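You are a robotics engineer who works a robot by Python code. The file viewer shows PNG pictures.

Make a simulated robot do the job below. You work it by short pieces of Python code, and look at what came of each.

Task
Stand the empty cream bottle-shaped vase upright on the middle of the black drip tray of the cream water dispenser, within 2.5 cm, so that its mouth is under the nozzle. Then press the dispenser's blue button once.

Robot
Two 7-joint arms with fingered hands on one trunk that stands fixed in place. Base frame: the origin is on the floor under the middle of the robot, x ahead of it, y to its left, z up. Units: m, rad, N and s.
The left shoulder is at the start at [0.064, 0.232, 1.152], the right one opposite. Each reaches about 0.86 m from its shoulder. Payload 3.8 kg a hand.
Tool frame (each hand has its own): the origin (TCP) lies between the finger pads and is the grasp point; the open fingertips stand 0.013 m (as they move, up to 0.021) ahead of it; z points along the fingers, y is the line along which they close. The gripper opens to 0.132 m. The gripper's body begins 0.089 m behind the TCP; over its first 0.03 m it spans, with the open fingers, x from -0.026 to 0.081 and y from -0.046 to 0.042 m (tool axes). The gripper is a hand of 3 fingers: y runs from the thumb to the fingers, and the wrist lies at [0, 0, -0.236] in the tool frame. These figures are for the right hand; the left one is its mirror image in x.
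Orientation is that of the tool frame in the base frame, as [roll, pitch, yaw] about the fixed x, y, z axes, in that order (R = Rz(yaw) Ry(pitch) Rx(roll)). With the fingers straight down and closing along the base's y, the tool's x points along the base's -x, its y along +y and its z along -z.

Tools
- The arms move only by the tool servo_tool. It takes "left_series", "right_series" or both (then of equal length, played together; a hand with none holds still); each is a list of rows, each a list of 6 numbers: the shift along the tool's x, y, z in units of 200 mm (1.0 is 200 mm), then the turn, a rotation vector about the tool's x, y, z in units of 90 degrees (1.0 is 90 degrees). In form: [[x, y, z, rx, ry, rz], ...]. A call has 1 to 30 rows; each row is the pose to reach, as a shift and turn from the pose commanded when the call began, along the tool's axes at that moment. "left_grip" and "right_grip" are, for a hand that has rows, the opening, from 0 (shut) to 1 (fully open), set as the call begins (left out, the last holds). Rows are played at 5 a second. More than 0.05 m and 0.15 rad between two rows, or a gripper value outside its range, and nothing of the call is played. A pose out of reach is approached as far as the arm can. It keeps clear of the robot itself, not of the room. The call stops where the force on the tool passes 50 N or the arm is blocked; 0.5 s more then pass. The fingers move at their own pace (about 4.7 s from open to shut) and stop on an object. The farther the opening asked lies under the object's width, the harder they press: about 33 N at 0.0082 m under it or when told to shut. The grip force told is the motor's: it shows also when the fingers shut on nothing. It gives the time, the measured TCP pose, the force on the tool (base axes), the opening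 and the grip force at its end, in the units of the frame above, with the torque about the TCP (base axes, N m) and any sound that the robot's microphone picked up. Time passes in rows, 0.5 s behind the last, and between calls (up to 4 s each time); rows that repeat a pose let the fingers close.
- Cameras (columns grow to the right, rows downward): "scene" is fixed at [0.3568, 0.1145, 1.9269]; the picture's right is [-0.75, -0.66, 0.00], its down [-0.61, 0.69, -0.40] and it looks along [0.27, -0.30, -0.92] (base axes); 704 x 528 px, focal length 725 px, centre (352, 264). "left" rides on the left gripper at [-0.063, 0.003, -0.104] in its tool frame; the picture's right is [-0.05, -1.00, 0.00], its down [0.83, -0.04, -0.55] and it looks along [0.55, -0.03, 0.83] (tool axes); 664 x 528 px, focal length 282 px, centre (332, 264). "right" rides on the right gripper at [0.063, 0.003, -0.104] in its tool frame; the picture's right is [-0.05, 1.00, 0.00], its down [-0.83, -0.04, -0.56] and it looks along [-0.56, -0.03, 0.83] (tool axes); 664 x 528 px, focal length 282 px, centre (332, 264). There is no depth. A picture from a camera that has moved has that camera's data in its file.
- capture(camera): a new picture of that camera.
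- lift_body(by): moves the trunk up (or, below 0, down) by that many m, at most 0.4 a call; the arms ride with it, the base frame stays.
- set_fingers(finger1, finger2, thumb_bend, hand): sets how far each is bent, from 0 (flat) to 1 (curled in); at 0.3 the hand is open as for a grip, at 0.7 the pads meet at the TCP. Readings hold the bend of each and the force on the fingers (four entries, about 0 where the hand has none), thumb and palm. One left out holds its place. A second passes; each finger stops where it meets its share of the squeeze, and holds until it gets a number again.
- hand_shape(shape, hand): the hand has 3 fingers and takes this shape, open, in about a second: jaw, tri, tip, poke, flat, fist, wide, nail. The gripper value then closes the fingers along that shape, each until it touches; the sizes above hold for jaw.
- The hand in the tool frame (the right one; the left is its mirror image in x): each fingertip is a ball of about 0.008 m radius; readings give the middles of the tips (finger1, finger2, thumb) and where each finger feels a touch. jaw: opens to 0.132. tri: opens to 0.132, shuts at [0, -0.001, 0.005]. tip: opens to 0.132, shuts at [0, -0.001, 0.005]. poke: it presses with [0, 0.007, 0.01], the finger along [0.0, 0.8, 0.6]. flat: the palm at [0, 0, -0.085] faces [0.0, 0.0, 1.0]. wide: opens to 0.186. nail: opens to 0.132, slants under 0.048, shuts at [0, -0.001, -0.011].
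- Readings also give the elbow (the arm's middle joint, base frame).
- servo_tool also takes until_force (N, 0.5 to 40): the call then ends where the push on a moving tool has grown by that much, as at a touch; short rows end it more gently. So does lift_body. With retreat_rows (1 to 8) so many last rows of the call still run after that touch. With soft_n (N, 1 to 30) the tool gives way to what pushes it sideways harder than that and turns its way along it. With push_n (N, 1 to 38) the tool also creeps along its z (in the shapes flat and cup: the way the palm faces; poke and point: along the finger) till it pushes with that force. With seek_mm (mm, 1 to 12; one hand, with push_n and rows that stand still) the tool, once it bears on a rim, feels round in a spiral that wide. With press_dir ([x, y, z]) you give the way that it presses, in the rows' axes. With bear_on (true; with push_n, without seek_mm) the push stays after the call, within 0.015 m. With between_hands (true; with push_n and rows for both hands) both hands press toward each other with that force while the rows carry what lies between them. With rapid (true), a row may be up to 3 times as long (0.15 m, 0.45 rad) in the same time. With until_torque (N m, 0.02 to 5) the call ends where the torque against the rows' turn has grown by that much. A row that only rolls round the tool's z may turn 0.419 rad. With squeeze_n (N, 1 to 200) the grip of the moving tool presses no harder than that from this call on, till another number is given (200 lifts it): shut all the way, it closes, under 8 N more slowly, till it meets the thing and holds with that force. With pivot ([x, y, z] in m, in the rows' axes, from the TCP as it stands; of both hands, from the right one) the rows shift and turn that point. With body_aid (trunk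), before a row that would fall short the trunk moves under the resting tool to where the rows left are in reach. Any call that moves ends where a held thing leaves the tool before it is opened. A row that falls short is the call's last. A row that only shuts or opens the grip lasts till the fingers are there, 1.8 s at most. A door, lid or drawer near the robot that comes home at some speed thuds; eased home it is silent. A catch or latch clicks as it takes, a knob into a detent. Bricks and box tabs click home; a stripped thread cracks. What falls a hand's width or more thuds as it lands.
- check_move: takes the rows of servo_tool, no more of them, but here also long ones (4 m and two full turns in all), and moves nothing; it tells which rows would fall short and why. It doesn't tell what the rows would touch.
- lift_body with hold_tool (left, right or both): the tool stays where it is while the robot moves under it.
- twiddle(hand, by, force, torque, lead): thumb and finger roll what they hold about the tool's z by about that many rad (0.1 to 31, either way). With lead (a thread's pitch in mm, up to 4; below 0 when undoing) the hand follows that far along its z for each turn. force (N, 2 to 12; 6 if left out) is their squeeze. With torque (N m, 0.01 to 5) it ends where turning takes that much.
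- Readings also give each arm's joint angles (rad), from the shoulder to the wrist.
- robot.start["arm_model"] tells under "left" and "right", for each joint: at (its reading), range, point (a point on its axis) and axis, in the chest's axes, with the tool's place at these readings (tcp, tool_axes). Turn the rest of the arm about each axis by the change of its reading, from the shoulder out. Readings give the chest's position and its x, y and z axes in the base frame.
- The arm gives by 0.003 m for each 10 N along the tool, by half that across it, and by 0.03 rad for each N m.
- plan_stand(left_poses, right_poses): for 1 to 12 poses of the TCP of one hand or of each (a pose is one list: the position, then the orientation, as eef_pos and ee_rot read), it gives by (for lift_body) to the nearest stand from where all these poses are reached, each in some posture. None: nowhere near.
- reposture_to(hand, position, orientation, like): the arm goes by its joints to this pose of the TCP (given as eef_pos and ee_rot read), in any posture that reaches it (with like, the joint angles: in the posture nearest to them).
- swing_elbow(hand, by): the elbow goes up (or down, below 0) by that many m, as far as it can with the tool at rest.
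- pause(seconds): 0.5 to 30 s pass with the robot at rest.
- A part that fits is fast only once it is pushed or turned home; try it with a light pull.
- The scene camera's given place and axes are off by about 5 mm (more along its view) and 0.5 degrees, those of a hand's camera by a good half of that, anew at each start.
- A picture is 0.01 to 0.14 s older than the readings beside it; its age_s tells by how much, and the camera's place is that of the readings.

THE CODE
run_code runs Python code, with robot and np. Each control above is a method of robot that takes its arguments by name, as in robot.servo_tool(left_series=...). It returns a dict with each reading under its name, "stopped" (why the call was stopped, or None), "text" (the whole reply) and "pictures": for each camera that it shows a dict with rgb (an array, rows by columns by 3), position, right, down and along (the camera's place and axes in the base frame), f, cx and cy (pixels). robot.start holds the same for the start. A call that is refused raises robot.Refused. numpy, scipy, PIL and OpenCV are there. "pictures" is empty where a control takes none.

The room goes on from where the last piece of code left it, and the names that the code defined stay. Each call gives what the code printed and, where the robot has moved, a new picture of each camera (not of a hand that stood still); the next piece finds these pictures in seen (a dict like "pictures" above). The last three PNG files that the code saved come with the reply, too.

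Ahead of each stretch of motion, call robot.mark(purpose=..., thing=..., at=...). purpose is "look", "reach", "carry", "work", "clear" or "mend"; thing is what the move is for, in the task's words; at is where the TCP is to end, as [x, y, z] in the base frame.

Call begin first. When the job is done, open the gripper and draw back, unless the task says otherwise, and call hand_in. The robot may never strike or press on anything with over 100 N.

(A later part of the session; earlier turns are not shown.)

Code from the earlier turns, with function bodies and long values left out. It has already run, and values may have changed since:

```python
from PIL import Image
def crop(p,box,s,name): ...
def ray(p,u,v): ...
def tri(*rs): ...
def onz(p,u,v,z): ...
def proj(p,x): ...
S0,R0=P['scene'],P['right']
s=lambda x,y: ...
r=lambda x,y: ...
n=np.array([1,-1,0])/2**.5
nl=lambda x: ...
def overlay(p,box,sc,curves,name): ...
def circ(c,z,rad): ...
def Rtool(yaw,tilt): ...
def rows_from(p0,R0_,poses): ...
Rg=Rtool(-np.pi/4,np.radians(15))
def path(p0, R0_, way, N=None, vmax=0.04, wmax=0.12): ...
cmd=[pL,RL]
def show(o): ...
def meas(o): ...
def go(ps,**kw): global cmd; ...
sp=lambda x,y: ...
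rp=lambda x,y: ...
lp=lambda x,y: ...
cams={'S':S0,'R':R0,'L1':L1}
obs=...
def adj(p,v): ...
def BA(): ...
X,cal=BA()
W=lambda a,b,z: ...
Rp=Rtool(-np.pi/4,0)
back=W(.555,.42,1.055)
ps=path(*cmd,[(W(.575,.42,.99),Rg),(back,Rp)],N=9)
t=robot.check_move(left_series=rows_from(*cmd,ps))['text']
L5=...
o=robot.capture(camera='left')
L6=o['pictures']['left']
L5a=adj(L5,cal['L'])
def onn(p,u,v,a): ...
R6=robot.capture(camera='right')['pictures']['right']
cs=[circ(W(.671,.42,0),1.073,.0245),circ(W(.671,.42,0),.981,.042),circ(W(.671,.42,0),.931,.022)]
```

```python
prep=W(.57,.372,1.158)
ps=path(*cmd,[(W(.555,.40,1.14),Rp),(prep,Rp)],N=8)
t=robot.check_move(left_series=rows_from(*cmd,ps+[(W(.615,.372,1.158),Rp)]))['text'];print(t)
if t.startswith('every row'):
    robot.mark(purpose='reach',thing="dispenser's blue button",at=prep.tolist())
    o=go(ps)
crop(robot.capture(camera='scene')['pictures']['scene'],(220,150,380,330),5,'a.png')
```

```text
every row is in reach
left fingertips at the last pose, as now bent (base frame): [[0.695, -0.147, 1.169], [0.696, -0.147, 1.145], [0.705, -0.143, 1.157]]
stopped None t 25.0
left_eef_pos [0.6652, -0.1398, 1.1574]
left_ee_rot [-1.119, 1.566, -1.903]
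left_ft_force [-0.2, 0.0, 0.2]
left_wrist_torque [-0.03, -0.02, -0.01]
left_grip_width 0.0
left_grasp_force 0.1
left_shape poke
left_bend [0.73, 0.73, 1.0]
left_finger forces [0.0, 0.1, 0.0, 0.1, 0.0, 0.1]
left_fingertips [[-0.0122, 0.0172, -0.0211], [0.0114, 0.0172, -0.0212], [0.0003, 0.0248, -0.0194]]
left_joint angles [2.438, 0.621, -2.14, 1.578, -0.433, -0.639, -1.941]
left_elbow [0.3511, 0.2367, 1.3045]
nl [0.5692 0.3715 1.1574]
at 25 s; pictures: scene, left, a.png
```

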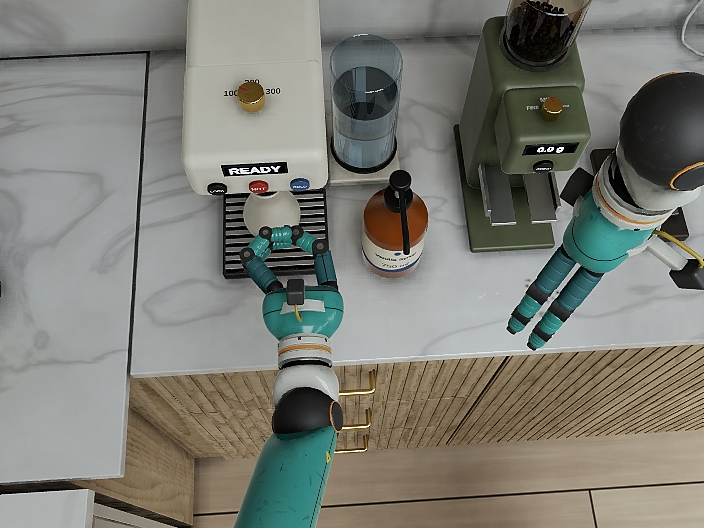

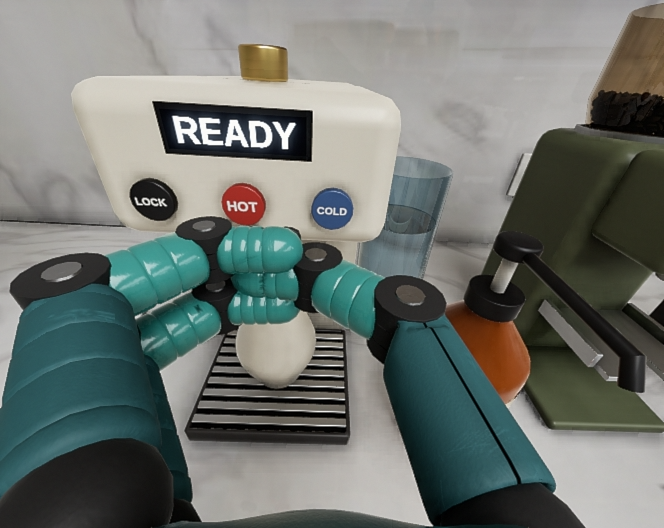

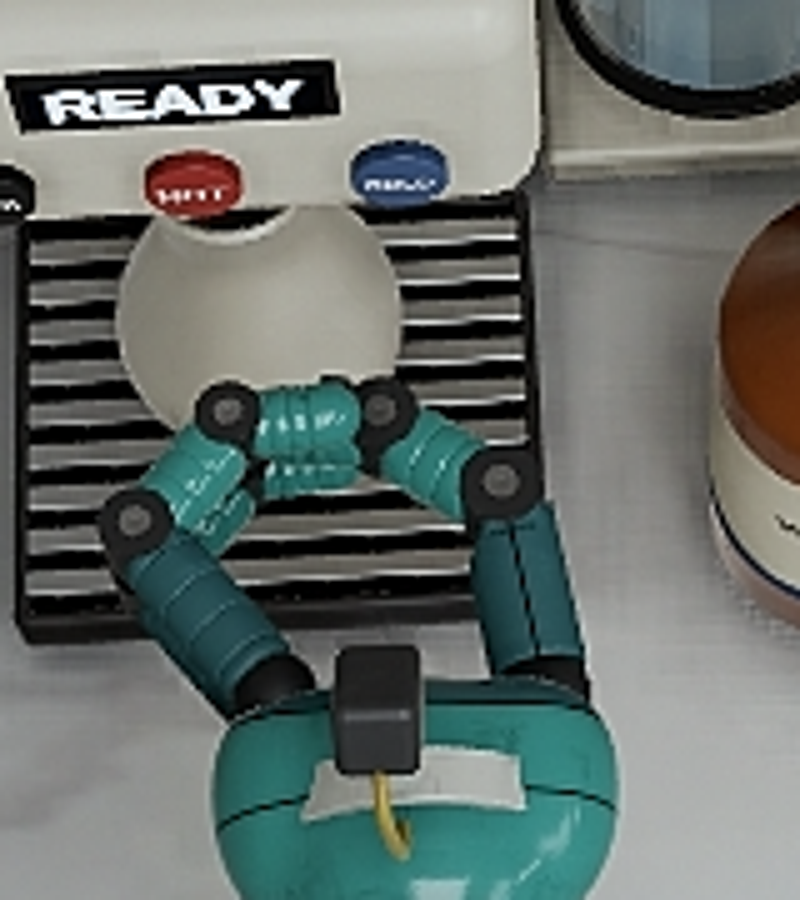

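```python
L7=seen['left']
cams['L7']=L7
obs['blue'].append(('L7',332.3,209.8));obs['red'].append(('L7',242,205));obs['black'].append(('L7',151,200.5))
obs['dTR'].append(('L7',313.5,110.5));obs['dBR'].append(('L7',311.5,162));obs['dTL'].append(('L7',152,100.5));obs['dBL'].append(('L7',166,154))
obs['FR'].append(('L7',350.5,436));obs['FL'].append(('L7',185.5,432.5))
X,cal=BA()
robot.mark(purpose='reach',thing="dispenser's blue button",at=prep.tolist())
o=robot.set_fingers(thumb_bend=0.65,hand='left');show(o)
crop(robot.capture(camera='scene')['pictures']['scene'],(220,150,380,330),5,'a.png')
```

```text
14.653262273199804 [[-0.0042 -0.0017  0.0048 -0.0014  0.0029 -0.0026]
 [-0.0018  0.0034  0.001  -0.007  -0.0043 -0.0025]
 [ 0.002  -0.0013  0.0006  0.0015 -0.      0.0027]]
blue [0.6141 0.3707 1.159 ]
red [0.6139 0.4207 1.1592]
black [0.6137 0.4701 1.1593]
FR [0.6011 0.3411 0.9327]
FL [0.6009 0.4985 0.9323]
BL [0.736  0.4979 0.9328]
mouth [0.5049 0.4053 1.0548]
dBR [0.6179 0.3829 1.1835]
dTR [0.6185 0.3823 1.2071]
dTL [0.6184 0.458  1.2072]
dBL [0.6175 0.4576 1.1836]
pump [0.6301 0.2462 1.1347]
dot [0.583  0.2455 1.0103]
corner [0.4615 0.63   0.9162]
back [1.0328 0.6345 0.9177]
grind [0.6214 0.1255 0.9282]
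stopped None t 26.3
left_eef_pos [0.6653, -0.1398, 1.1576]
left_ee_rot [-1.033, 1.569, -1.818]
left_ft_force [-1.4, 0.0, 0.8]
left_mean force [-0.02, 0.13, -0.22]
left_wrist_torque [-0.04, 0.02, 0.01]
left_grip_width 0.0
left_grasp_force 0.0
left_shape fingers
left_bend [0.74, 0.74, 0.98]
left_finger forces [0.0, 0.0, 0.1, 0.0, 0.0, 0.0]
left_fingertips [[-0.012, 0.0159, -0.0242], [0.0117, 0.0163, -0.0239], [-0.0003, 0.0226, -0.0236]]
left_joint angles [2.438, 0.621, -2.14, 1.578, -0.435, -0.639, -1.941]
left_elbow [0.3511, 0.2367, 1.3045]
nl [0.5693 0.3716 1.1576]
at 26 s; pictures: scene, left, a.png
```

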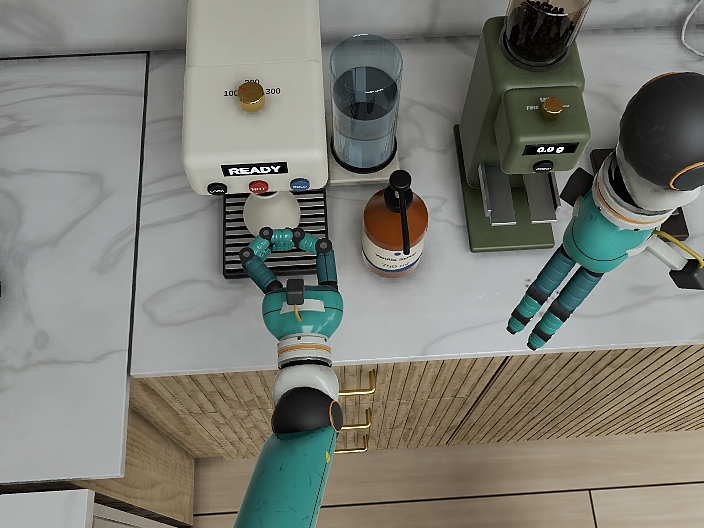

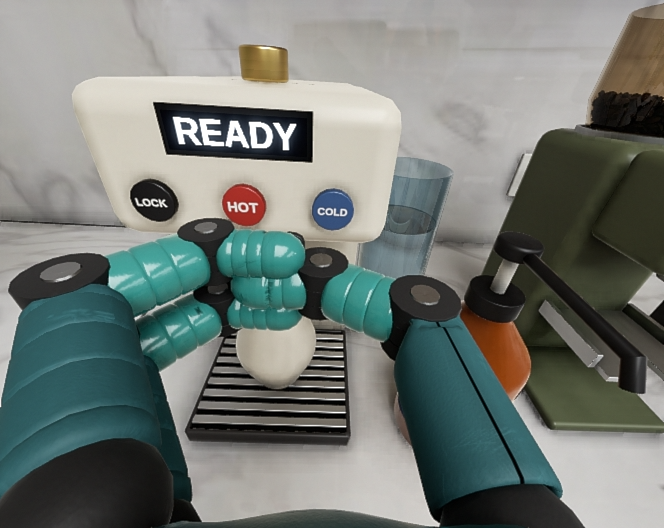

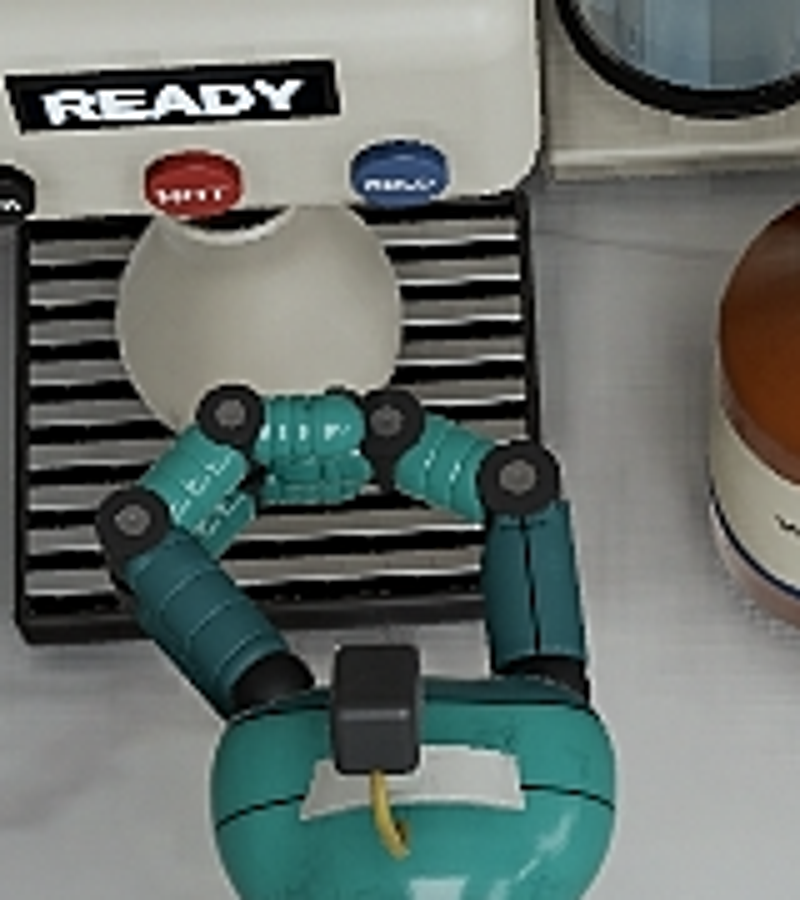

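```python
robot.mark(purpose='mend',thing="pressing finger for the dispenser's blue button",at=prep.tolist())
o=robot.set_fingers(finger1=0.5,finger2=0.5,thumb_bend=0.47,hand='left');show(o)
crop(robot.capture(camera='scene')['pictures']['scene'],(220,150,380,330),5,'a.png')
```

```text
stopped None t 27.6
left_eef_pos [0.6653, -0.1398, 1.1576]
left_ee_rot [-1.037, 1.568, -1.819]
left_ft_force [-1.4, 0.0, 0.6]
left_mean force [-0.03, -0.05, 0.09]
left_wrist_torque [0.0, 0.03, 0.01]
left_grip_width 0.0
left_grasp_force 0.0
left_shape fingers
left_bend [0.75, 0.75, 0.91]
left_finger forces [0.0, 0.0, 0.0, 0.0, 0.1, 0.0]
left_fingertips [[-0.0116, 0.0096, -0.0172], [0.0119, 0.0101, -0.0169], [0.0, 0.0158, -0.0156]]
left_joint angles [2.438, 0.621, -2.14, 1.578, -0.433, -0.639, -1.941]
left_elbow [0.3511, 0.2367, 1.3045]
nl [0.5693 0.3716 1.1576]
at 28 s; pictures: scene, a.png
```

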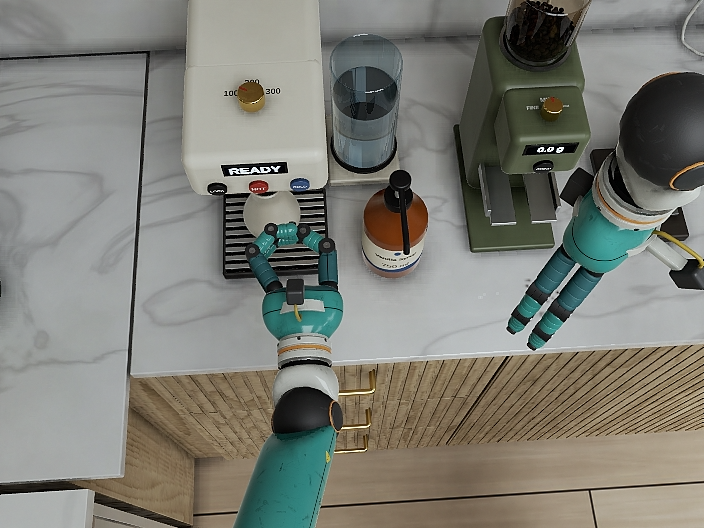

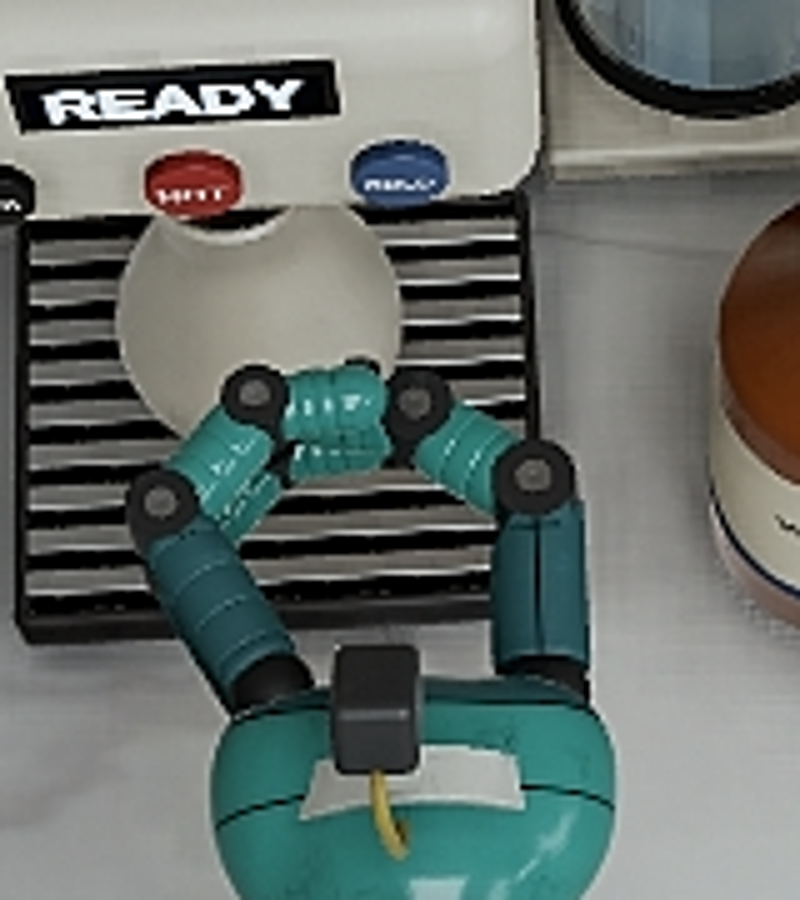

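```python
o=robot.hand_shape(shape='jaw',hand='left');show(o)
crop(robot.capture(camera='scene')['pictures']['scene'],(220,150,380,330),5,'a.png')
```

```text
stopped None t 28.5
left_eef_pos [0.6653, -0.1399, 1.1576]
left_ee_rot [-1.04, 1.567, -1.824]
left_ft_force [0.1, -0.2, -0.9]
left_wrist_torque [0.01, -0.03, 0.0]
left_grip_width 0.132
left_grasp_force 0.1
left_shape jaw
left_bend [0.3, 0.3, 0.31]
left_finger forces [0.1, 0.0, 0.0, 0.0, 0.0, 0.0]
left_fingertips [[-0.0118, 0.0738, 0.0057], [0.0119, 0.0743, 0.0045], [-0.0001, -0.0754, 0.0046]]
left_joint angles [2.438, 0.621, -2.14, 1.578, -0.435, -0.639, -1.941]
left_elbow [0.3511, 0.2367, 1.3045]
nl [0.5694 0.3715 1.1576]
at 29 s; pictures: scene, left, a.png
```

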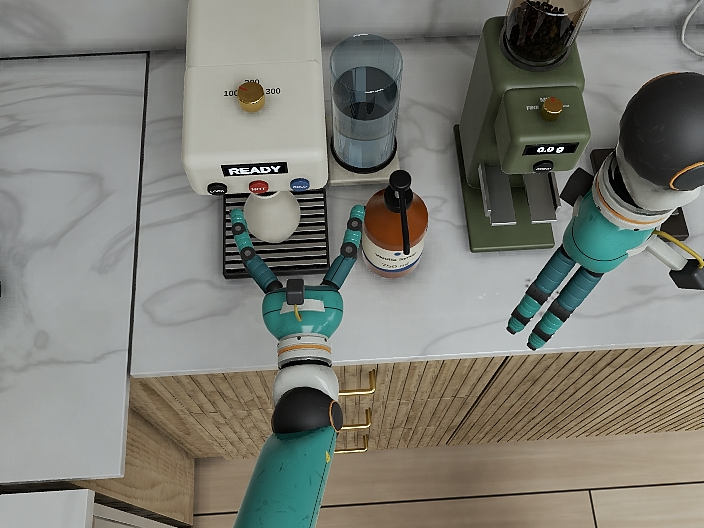

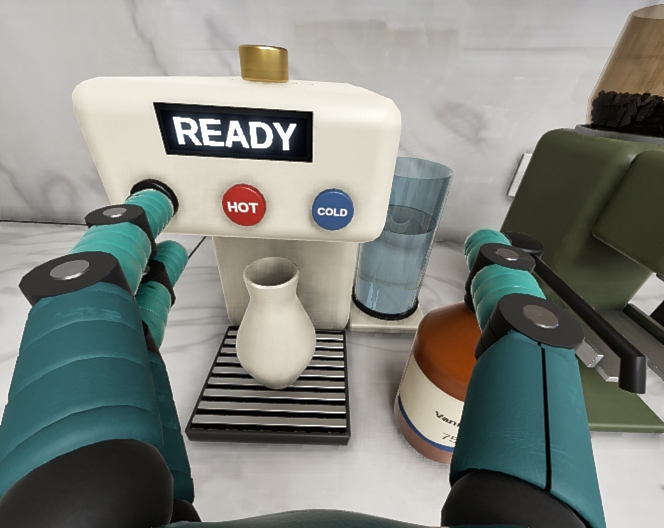

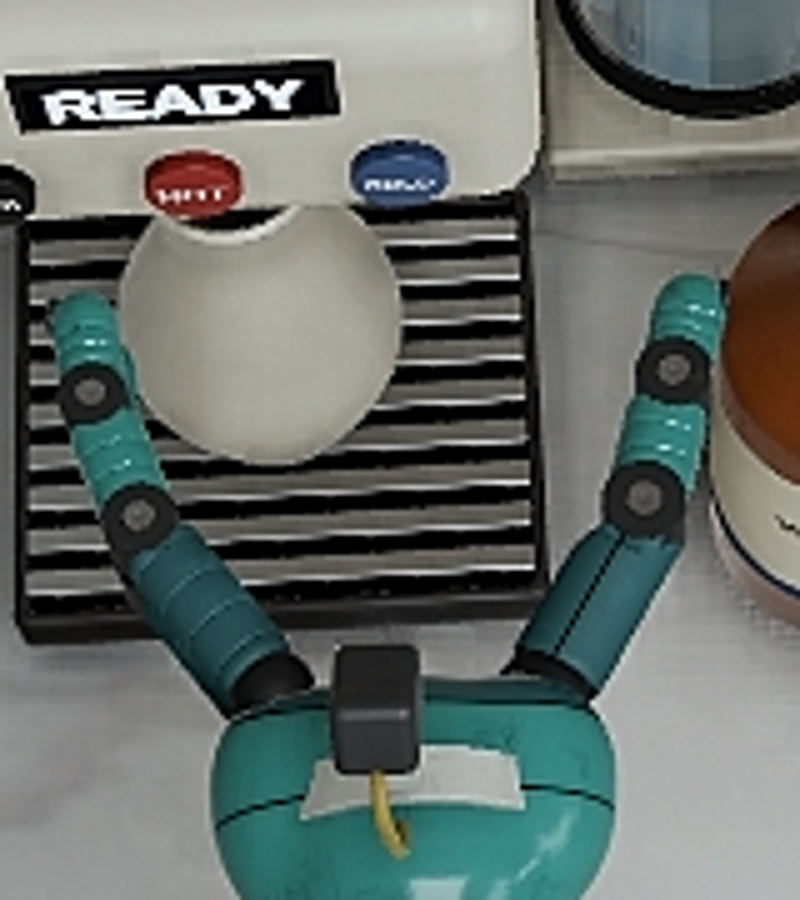

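```python
L8=seen['left']
robot.mark(purpose='reach',thing="dispenser's blue button",at=W(.592,.43,1.159).tolist())
o=robot.set_fingers(finger1=1.0,finger2=1.0,thumb_bend=0.38,hand='left');show(o)
crop(robot.capture(camera='scene')['pictures']['scene'],(220,150,380,330),5,'a.png')
cs=[circ(W(.671,.42,0),1.073,.0245),circ(W(.671,.42,0),.981,.042),circ(W(.671,.42,0),.932,.022)]
overlay(adj(L8,cal['L']),(170,220,380,450),4,cs,'b.png')
```

```text
stopped None t 29.8
left_eef_pos [0.6653, -0.1398, 1.1576]
left_ee_rot [-1.035, 1.567, -1.819]
left_ft_force [0.0, -0.5, 0.3]
left_mean force [-0.04, -0.1, -0.25]
left_wrist_torque [-0.03, 0.0, -0.01]
left_grip_width 0.0911
left_grasp_force 0.0
left_shape fingers
left_bend [0.51, 0.51, 0.37]
left_finger forces [0.0, 0.0, 0.0, 0.1, 0.0, 0.0]
left_fingertips [[-0.0117, 0.0385, 0.0105], [0.0122, 0.0382, 0.0109], [0.0006, -0.0673, 0.0039]]
left_joint angles [2.438, 0.621, -2.14, 1.578, -0.435, -0.639, -1.941]
left_elbow [0.3511, 0.2367, 1.3045]
nl [0.5693 0.3716 1.1576]
at 30 s; pictures: scene, left, a.png, b.png
```

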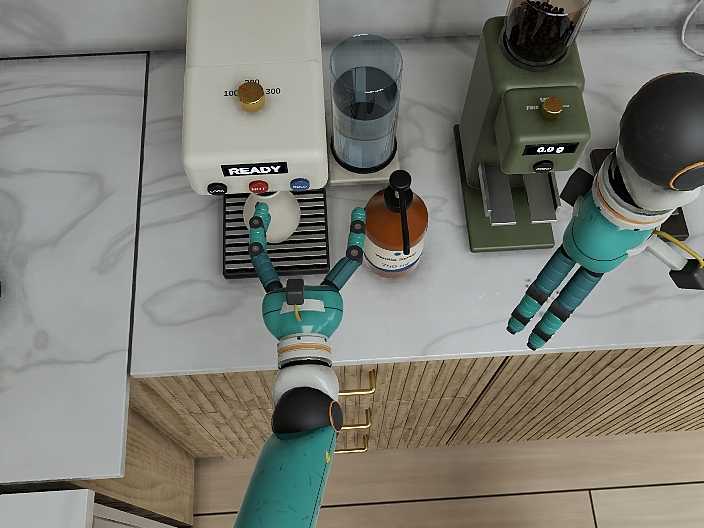

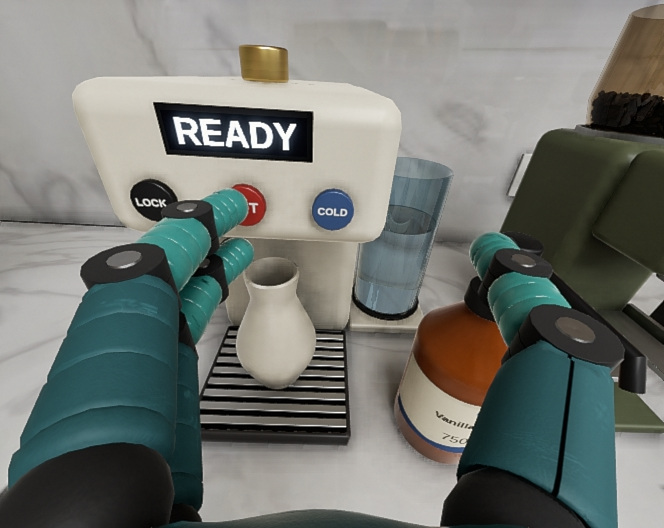

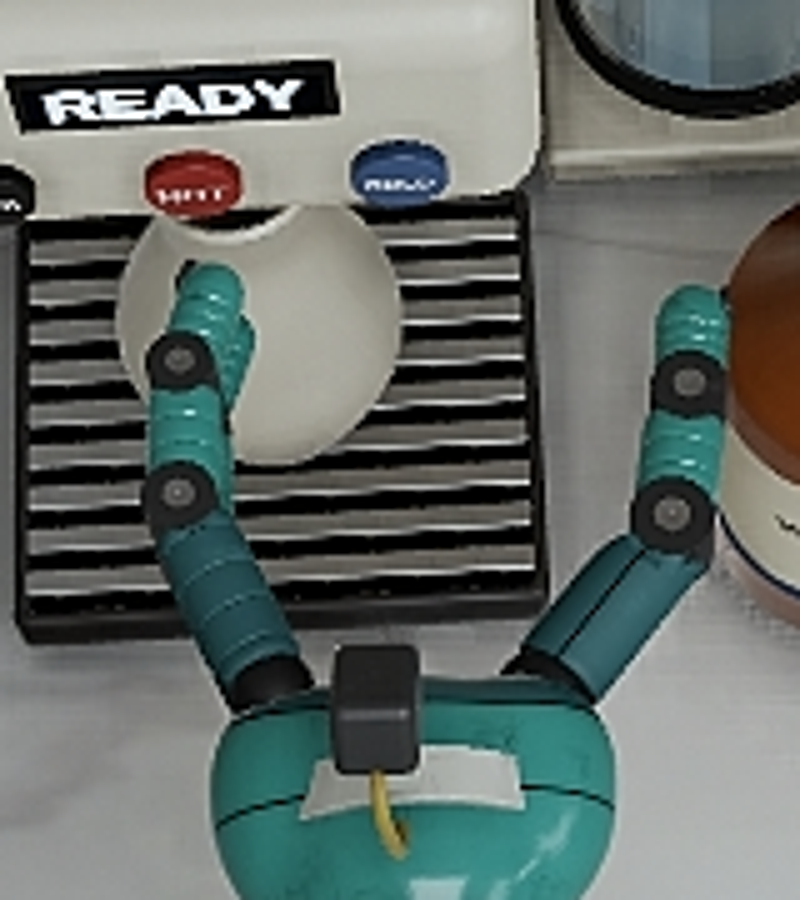

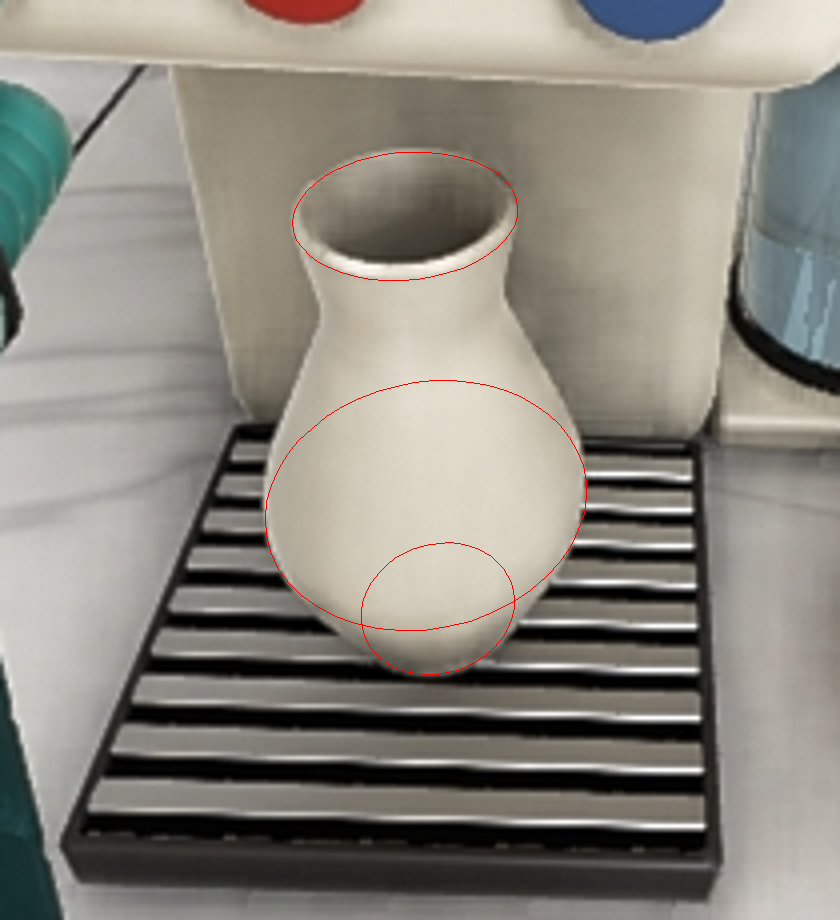

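```python
prep=W(.577,.437,1.1595)
robot.mark(purpose='reach',thing="dispenser's blue button",at=prep.tolist())
o=go(path(*cmd,[(prep,Rp)],N=9))
crop(robot.capture(camera='scene')['pictures']['scene'],(180,150,340,330),5,'a.png')
```

```text
stopped None t 32.1
left_eef_pos [0.7178, -0.0983, 1.1592]
left_ee_rot [-1.127, 1.569, -1.911]
left_ft_force [0.3, 0.3, -0.2]
left_wrist_torque [0.0, -0.02, 0.01]
left_grip_width 0.0338
left_grasp_force 0.0
left_shape fingers
left_bend [0.88, 0.88, 0.36]
left_finger forces [0.0, 0.1, 0.0, 0.0, 0.0, 0.0]
left_fingertips [[-0.0127, -0.0206, -0.0193], [0.0121, -0.0202, -0.0189], [0.0001, -0.0619, 0.0041]]
left_joint angles [2.314, 0.693, -2.056, 1.407, -0.679, -0.475, -1.815]
left_elbow [0.3603, 0.2677, 1.274]
nl [0.5771 0.4381 1.1592]
at 32 s; pictures: scene, left, a.png
```

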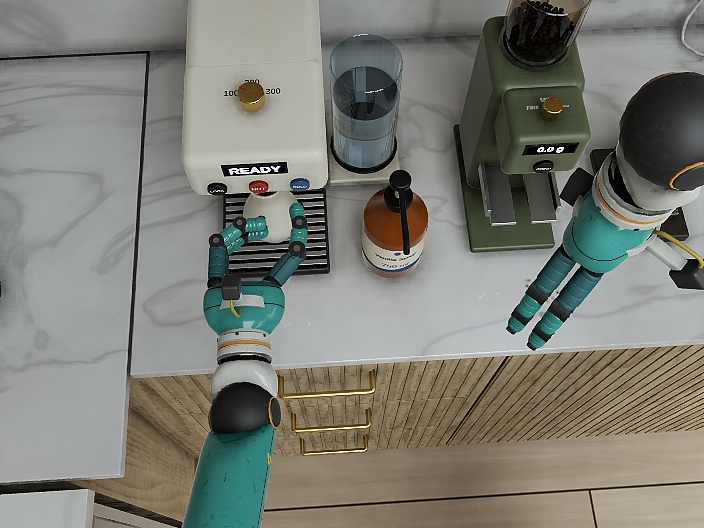

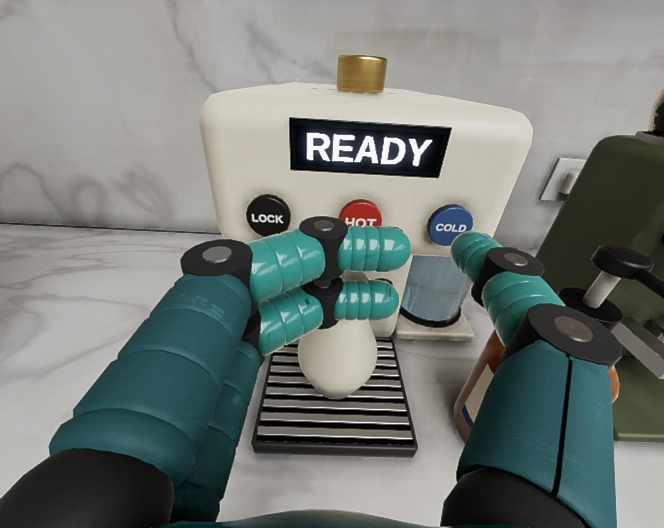

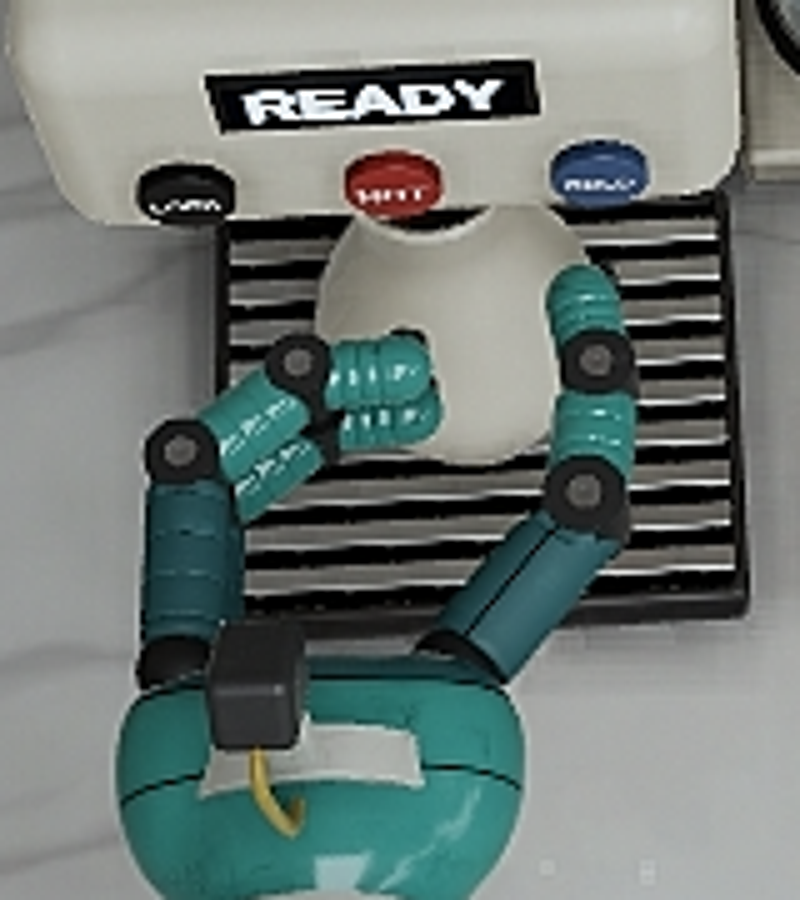

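```python
L9=seen['left'];print('blue from here',nl(onn(adj(L9,cal['L']),451.5,227,.614)))
ns=[.582,.587,.592,.596,.599]+list(np.arange(.6005,.6111,.0012))
ls=[.4355,.434,.433]+[.433]*30
ps=[(W(a,b,1.1595),Rp) for a,b in zip(ns,ls)]
e=ns[-1];ps+=[(W(e-d,.433,1.1595),Rp) for d in (.008,.02,.035,.045)]
robot.mark(purpose='work',thing="dispenser's blue button",at=W(.606,.433,1.1595).tolist())
o=go(ps,until_force=8,retreat_rows=4)
print(o['text'])
crop(robot.capture(camera='scene')['pictures']['scene'],(180,150,340,330),5,'a.png')
crop(robot.capture(camera='right')['pictures']['right'],(290,260,460,460),5,'b.png')
```

```text
blue from here [0.614  0.3692 1.1565]
stopped None t 37.2
left_eef_pos [0.7059, -0.0932, 1.1587]
left_ee_rot [-1.012, 1.569, -1.795]
left_ft_force [0.1, -0.3, -1.2]
left_wrist_torque [-0.01, 0.0, 0.01]
left_grip_width 0.0426
left_grasp_force 0.0
left_shape fingers
left_bend [1.0, 1.0, 0.36]
left_finger forces [0.0, 0.0, 0.1, 0.0, 0.1, 0.0]
left_fingertips [[-0.0121, -0.023, -0.0436], [0.0127, -0.0222, -0.0446], [0.0007, -0.0543, 0.0019]]
left_joint angles [2.347, 0.717, -2.096, 1.482, -0.653, -0.52, -1.824]
left_elbow [0.3595, 0.2767, 1.286]
nl [0.565  0.4332 1.1587]
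t: 37.2
left_eef_pos: [0.7059, -0.0932, 1.1587]
left_ee_rot: [-1.012, 1.569, -1.795]
left_ft_force: [0.1, -0.3, -1.2]
left_wrist_torque: [-0.01, 0.0, 0.01]
left_grip_width: 0.0426
left_grasp_force: 0.0
left_shape: fingers
left_bend: [1.0, 1.0, 0.36]
left_finger forces: [0.0, 0.0, 0.1, 0.0, 0.1, 0.0]
left_fingertips: [[-0.0121, -0.023, -0.0436], [0.0127, -0.0222, -0.0446], [0.0007, -0.0543, 0.0019]]
left_joint angles: [2.347, 0.717, -2.096, 1.482, -0.653, -0.52, -1.824]
left_elbow: [0.3595, 0.2767, 1.286]
right_eef_pos: [0.3792, -0.2227, 1.2958]
right_ee_rot: [-3.141, -0.001, 3.141]
right_ft_force: [-0.2, 0.5, 0.1]
right_wrist_torque: [0.05, 0.01, -0.01]
right_grip_width: 0.1321
right_grasp_force: 0.1
right_shape: jaw
right_bend: [0.3, 0.3, 0.3]
right_finger forces: [0.1, 0.0, 0.1, 0.0, 0.0, 0.0]
right_fingertips: [[0.0115, 0.0742, 0.0046], [-0.0117, 0.0743, 0.0046], [0.0003, -0.0747, 0.004]]
right_joint angles: [2.902, 1.274, -1.772, 1.506, 2.372, -2.009, -0.682]
right_elbow: [0.197, -0.4104, 1.3868]
left joints allow a turn about the tool's z of: [1.571, -6.283]
trunk travel left (down, up): [-0.426, 0.055]
chest position: [0.0221, -0.0005, 1.1304]
chest axes: [[0.9414, 0.0, -0.3374], [0.0, 1.0, 0.0], [0.3374, 0.0, 0.9414]]
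heard: click
at 37 s; pictures: scene, left, a.png, b.png
```

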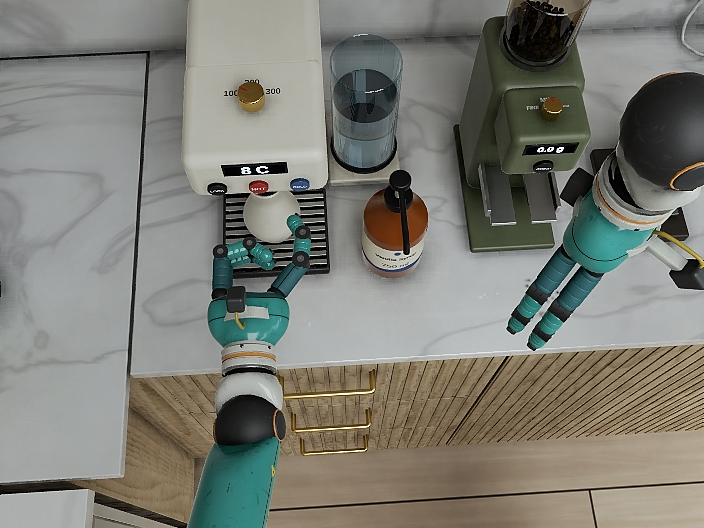

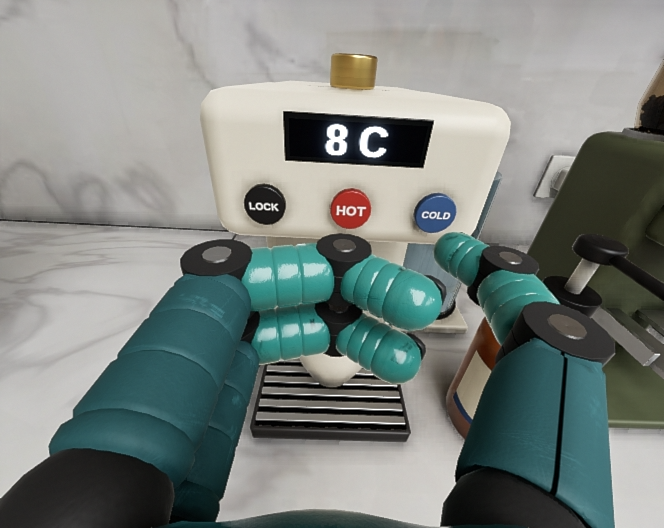

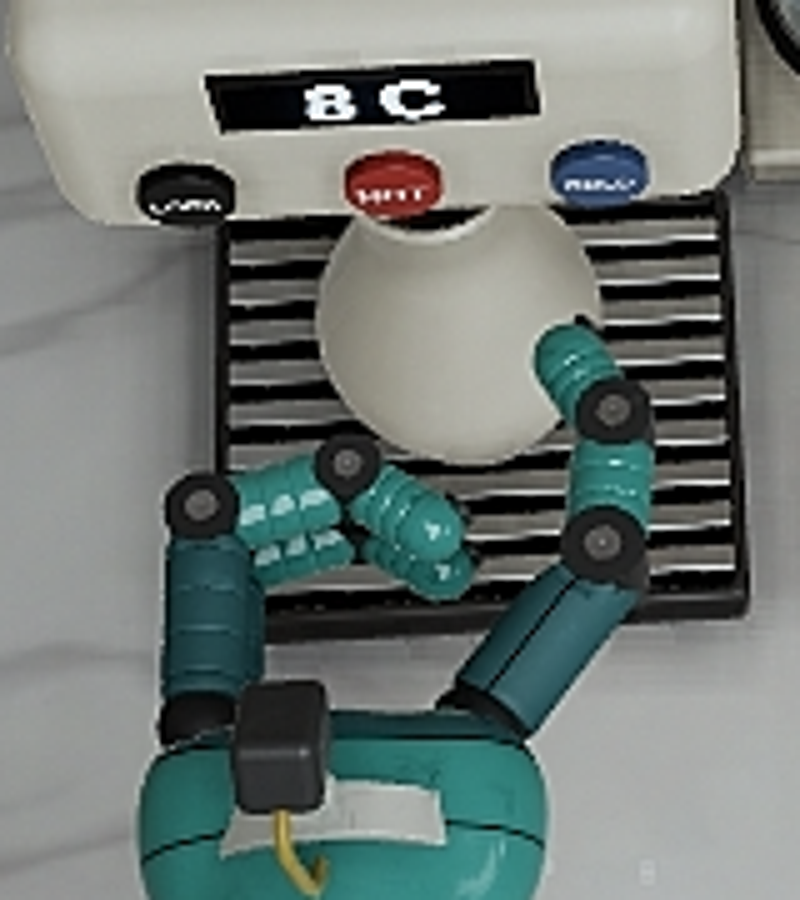

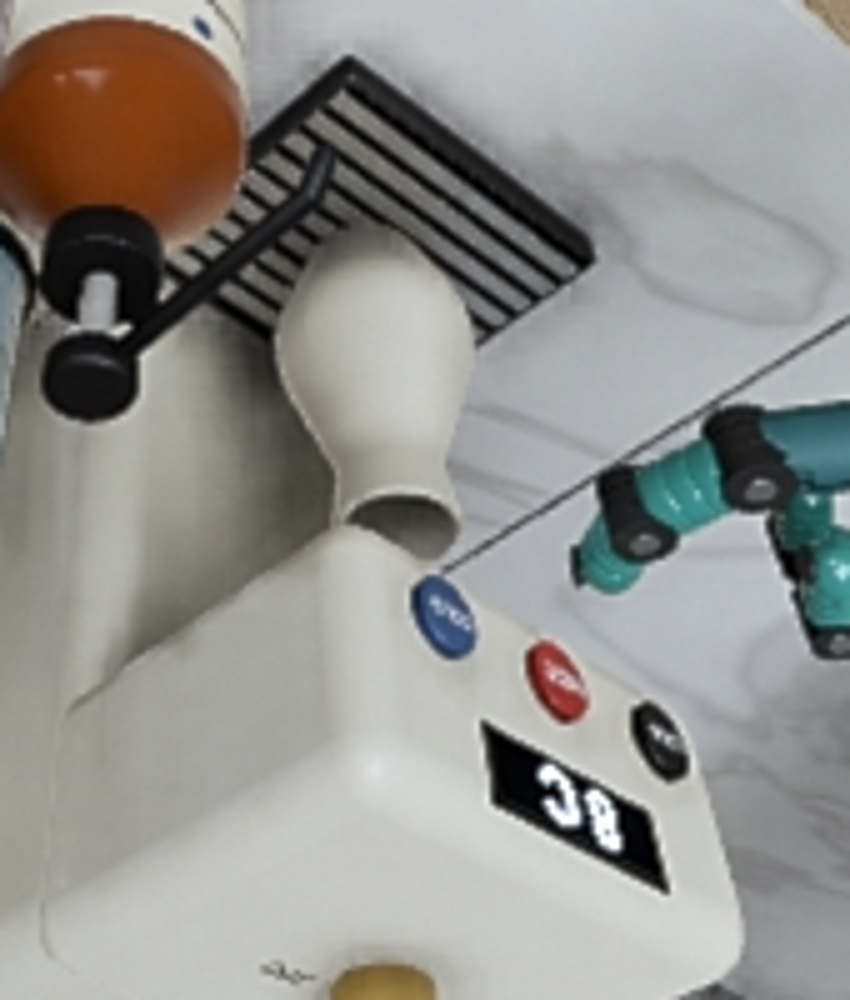

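```python
end=W(.46,.433,1.13)
robot.mark(purpose='clear',thing="dispenser's blue button",at=end.tolist())
o=go(path(*cmd,[(end,Rp)],N=8),left_grip=1.0)
print(o['text'][-200:])
LA=robot.capture(camera='left')['pictures']['left']
crop(LA,(220,40,460,320),4,'a.png')
```

```text
stopped None t 39.2
left_eef_pos [0.6316, -0.0186, 1.1288]
left_ee_rot [-1.056, 1.567, -1.839]
left_ft_force [0.1, -0.1, -0.8]
left_wrist_torque [0.01, 0.0, -0.02]
left_grip_width 0.1313
left_grasp_force 0.0
left_shape jaw
left_bend [0.3, 0.3, 0.3]
left_finger forces [0.0, 0.0, 0.1, 0.0, 0.1, 0.1]
left_fingertips [[-0.013, 0.0745, 0.0049], [0.0128, 0.0739, 0.0049], [-0.0001, -0.0749, 0.004]]
left_joint angles [2.379, 0.976, -2.185, 1.906, -0.674, -0.707, -1.951]
left_elbow [0.3261, 0.3532, 1.298]
nl [0.4598 0.4335 1.1288]
ut the tool's z of: [1.396, -6.283]
trunk travel left (down, up): [-0.426, 0.055]
chest position: [0.0221, -0.0005, 1.1304]
chest axes: [[0.9414, 0.0, -0.3374], [0.0, 1.0, 0.0], [0.3374, 0.0, 0.9414]]
at 39 s; pictures: scene, left, a.png
```

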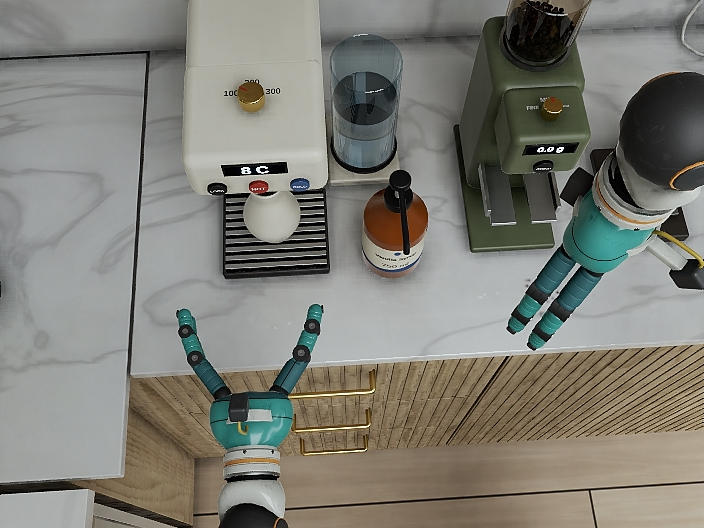

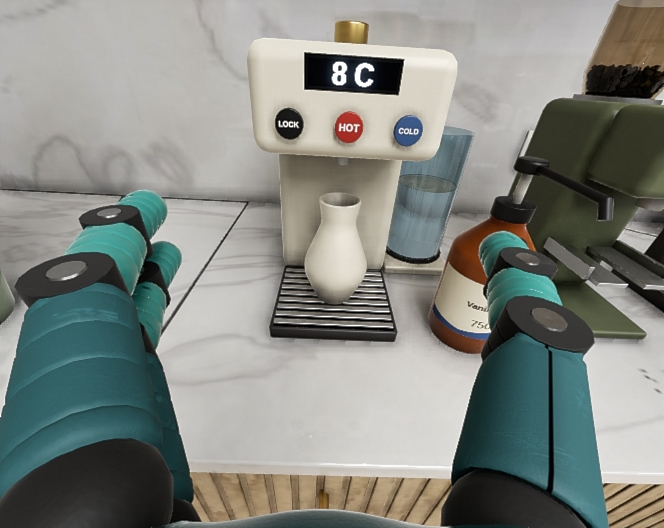

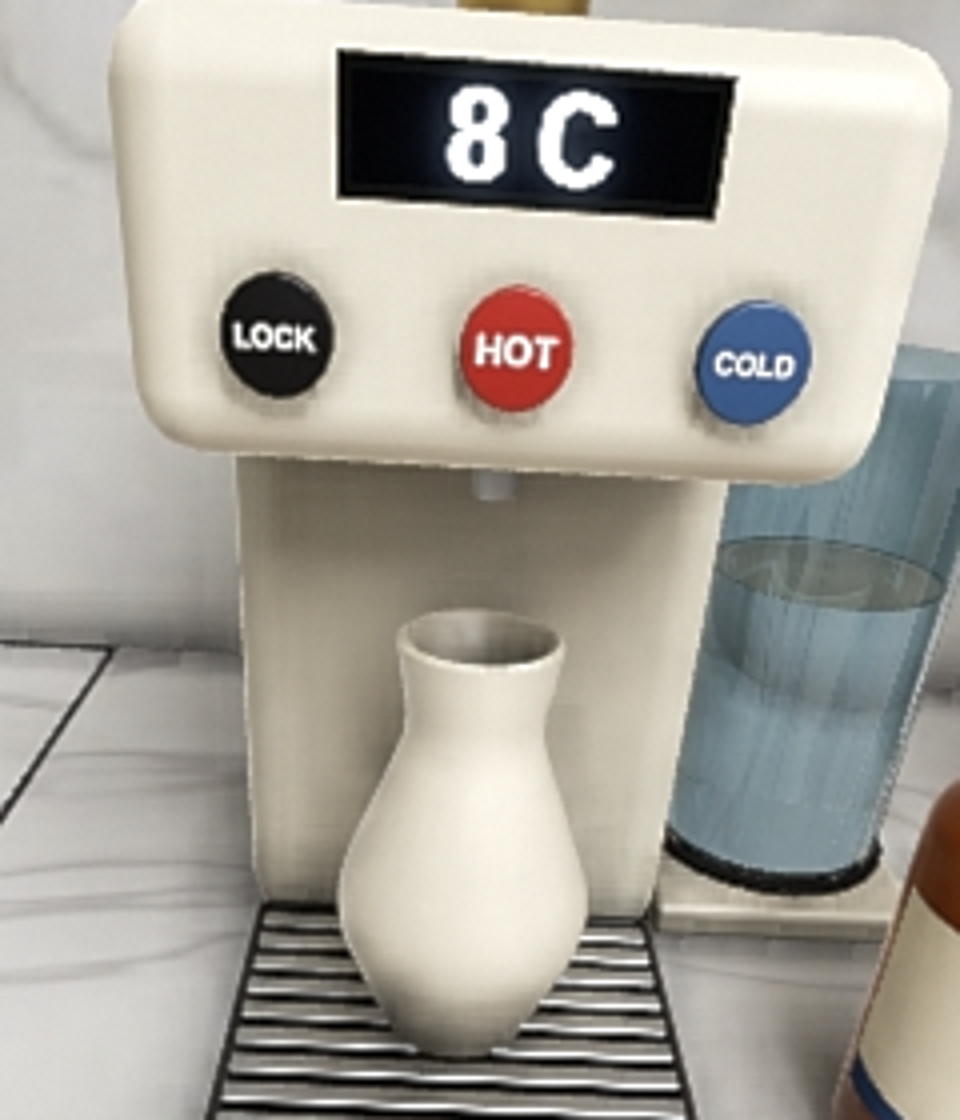

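```python
o=robot.pause(seconds=4);print(o['text'][-120:])
LB=robot.capture(camera='left')['pictures']['left'];SB=robot.capture(camera='scene')['pictures']['scene']
crop(LB,(220,20,480,360),3,'a.png')
Image.fromarray(np.hstack([S0['rgb'][:380,160:600],SB['rgb'][:380,160:600]])).resize((1320,570)).save('b.png')
A=adj(LA,cal['L']);B=adj(L5,cal['L'])
print('nozzle',nl(tri(ray(A,220+493/4,40+495/4),ray(B,180+465/3,247/3))[0]),'mouth',nl(tri(ray(A,220+481/4,40+640/4),ray(B,180+454/3,447/3))[0]))
```

```text
]
chest position: [0.0221, -0.0005, 1.1304]
chest axes: [[0.9414, 0.0, -0.3374], [0.0, 1.0, 0.0], [0.3374, 0.0, 0.9414]]
nozzle [0.6612 0.4191 1.1149] mouth [0.6605 0.4195 1.0753]
at 43 s; pictures: scene, a.png, b.png
```

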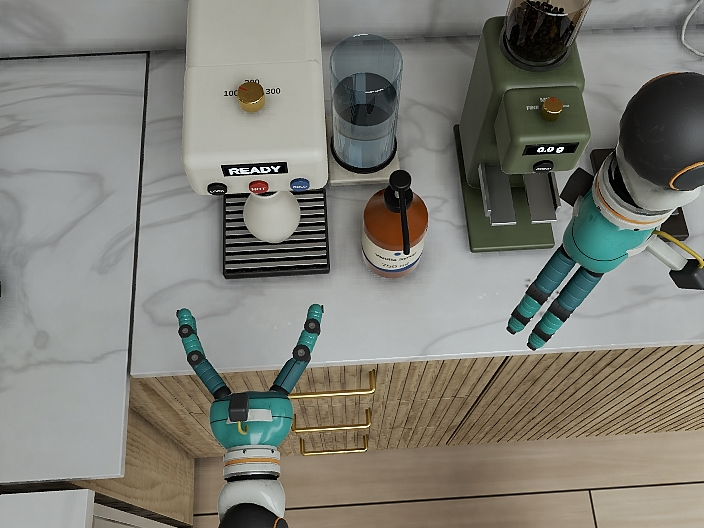

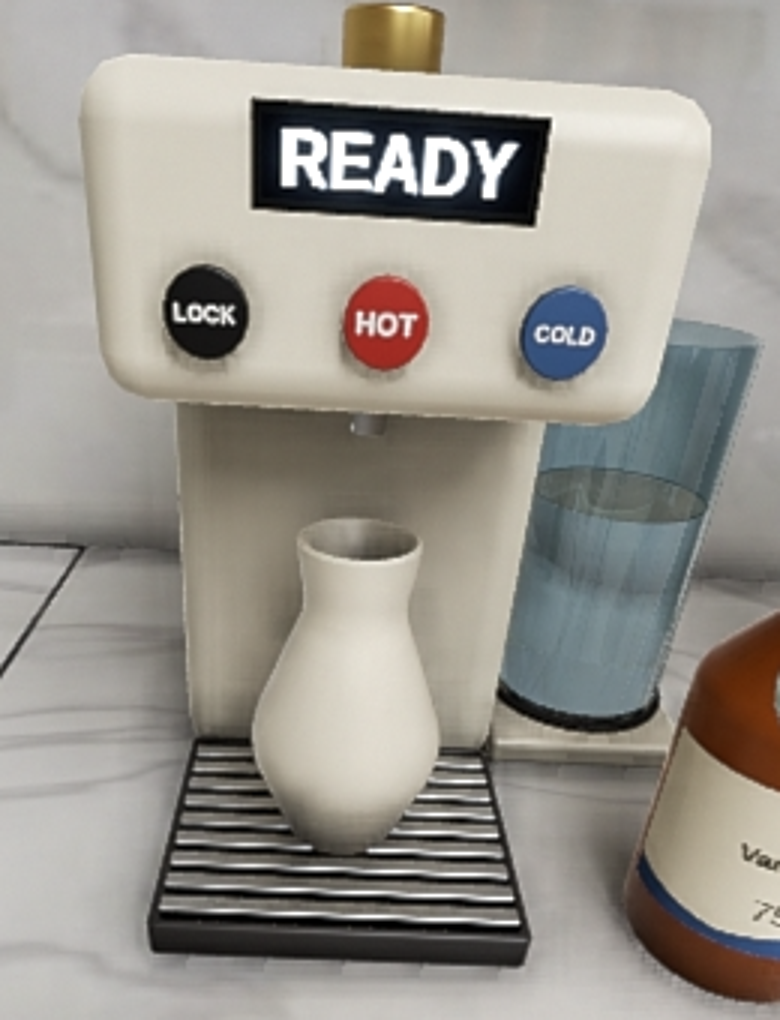

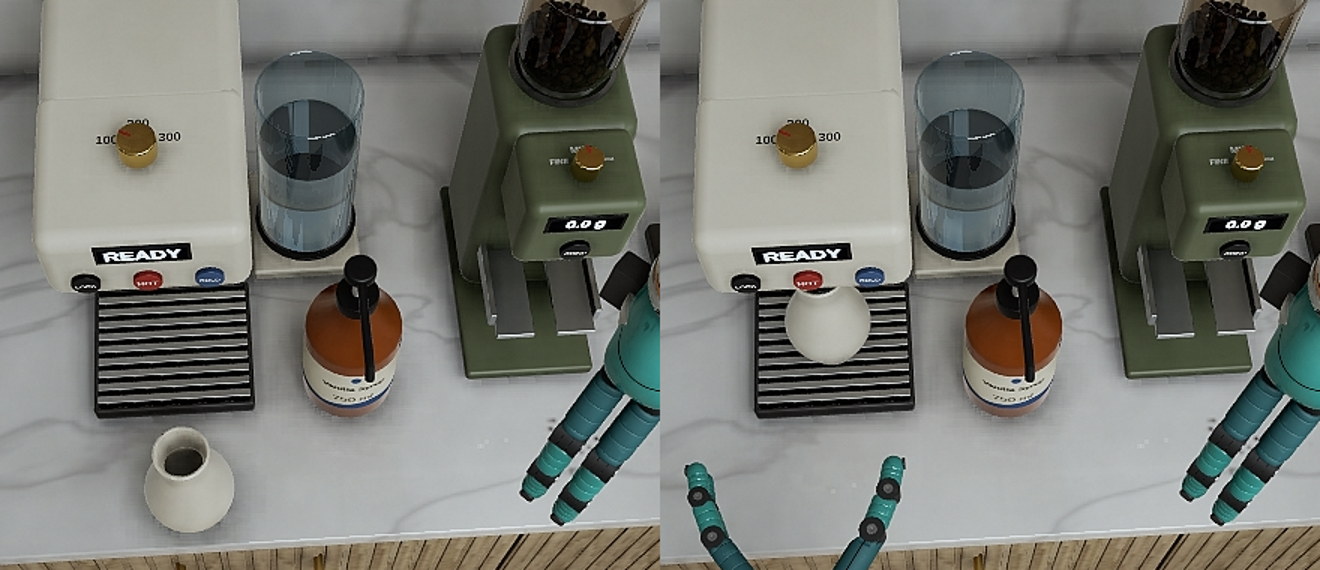

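Request:
hand_in()

```text
Handed in.
```

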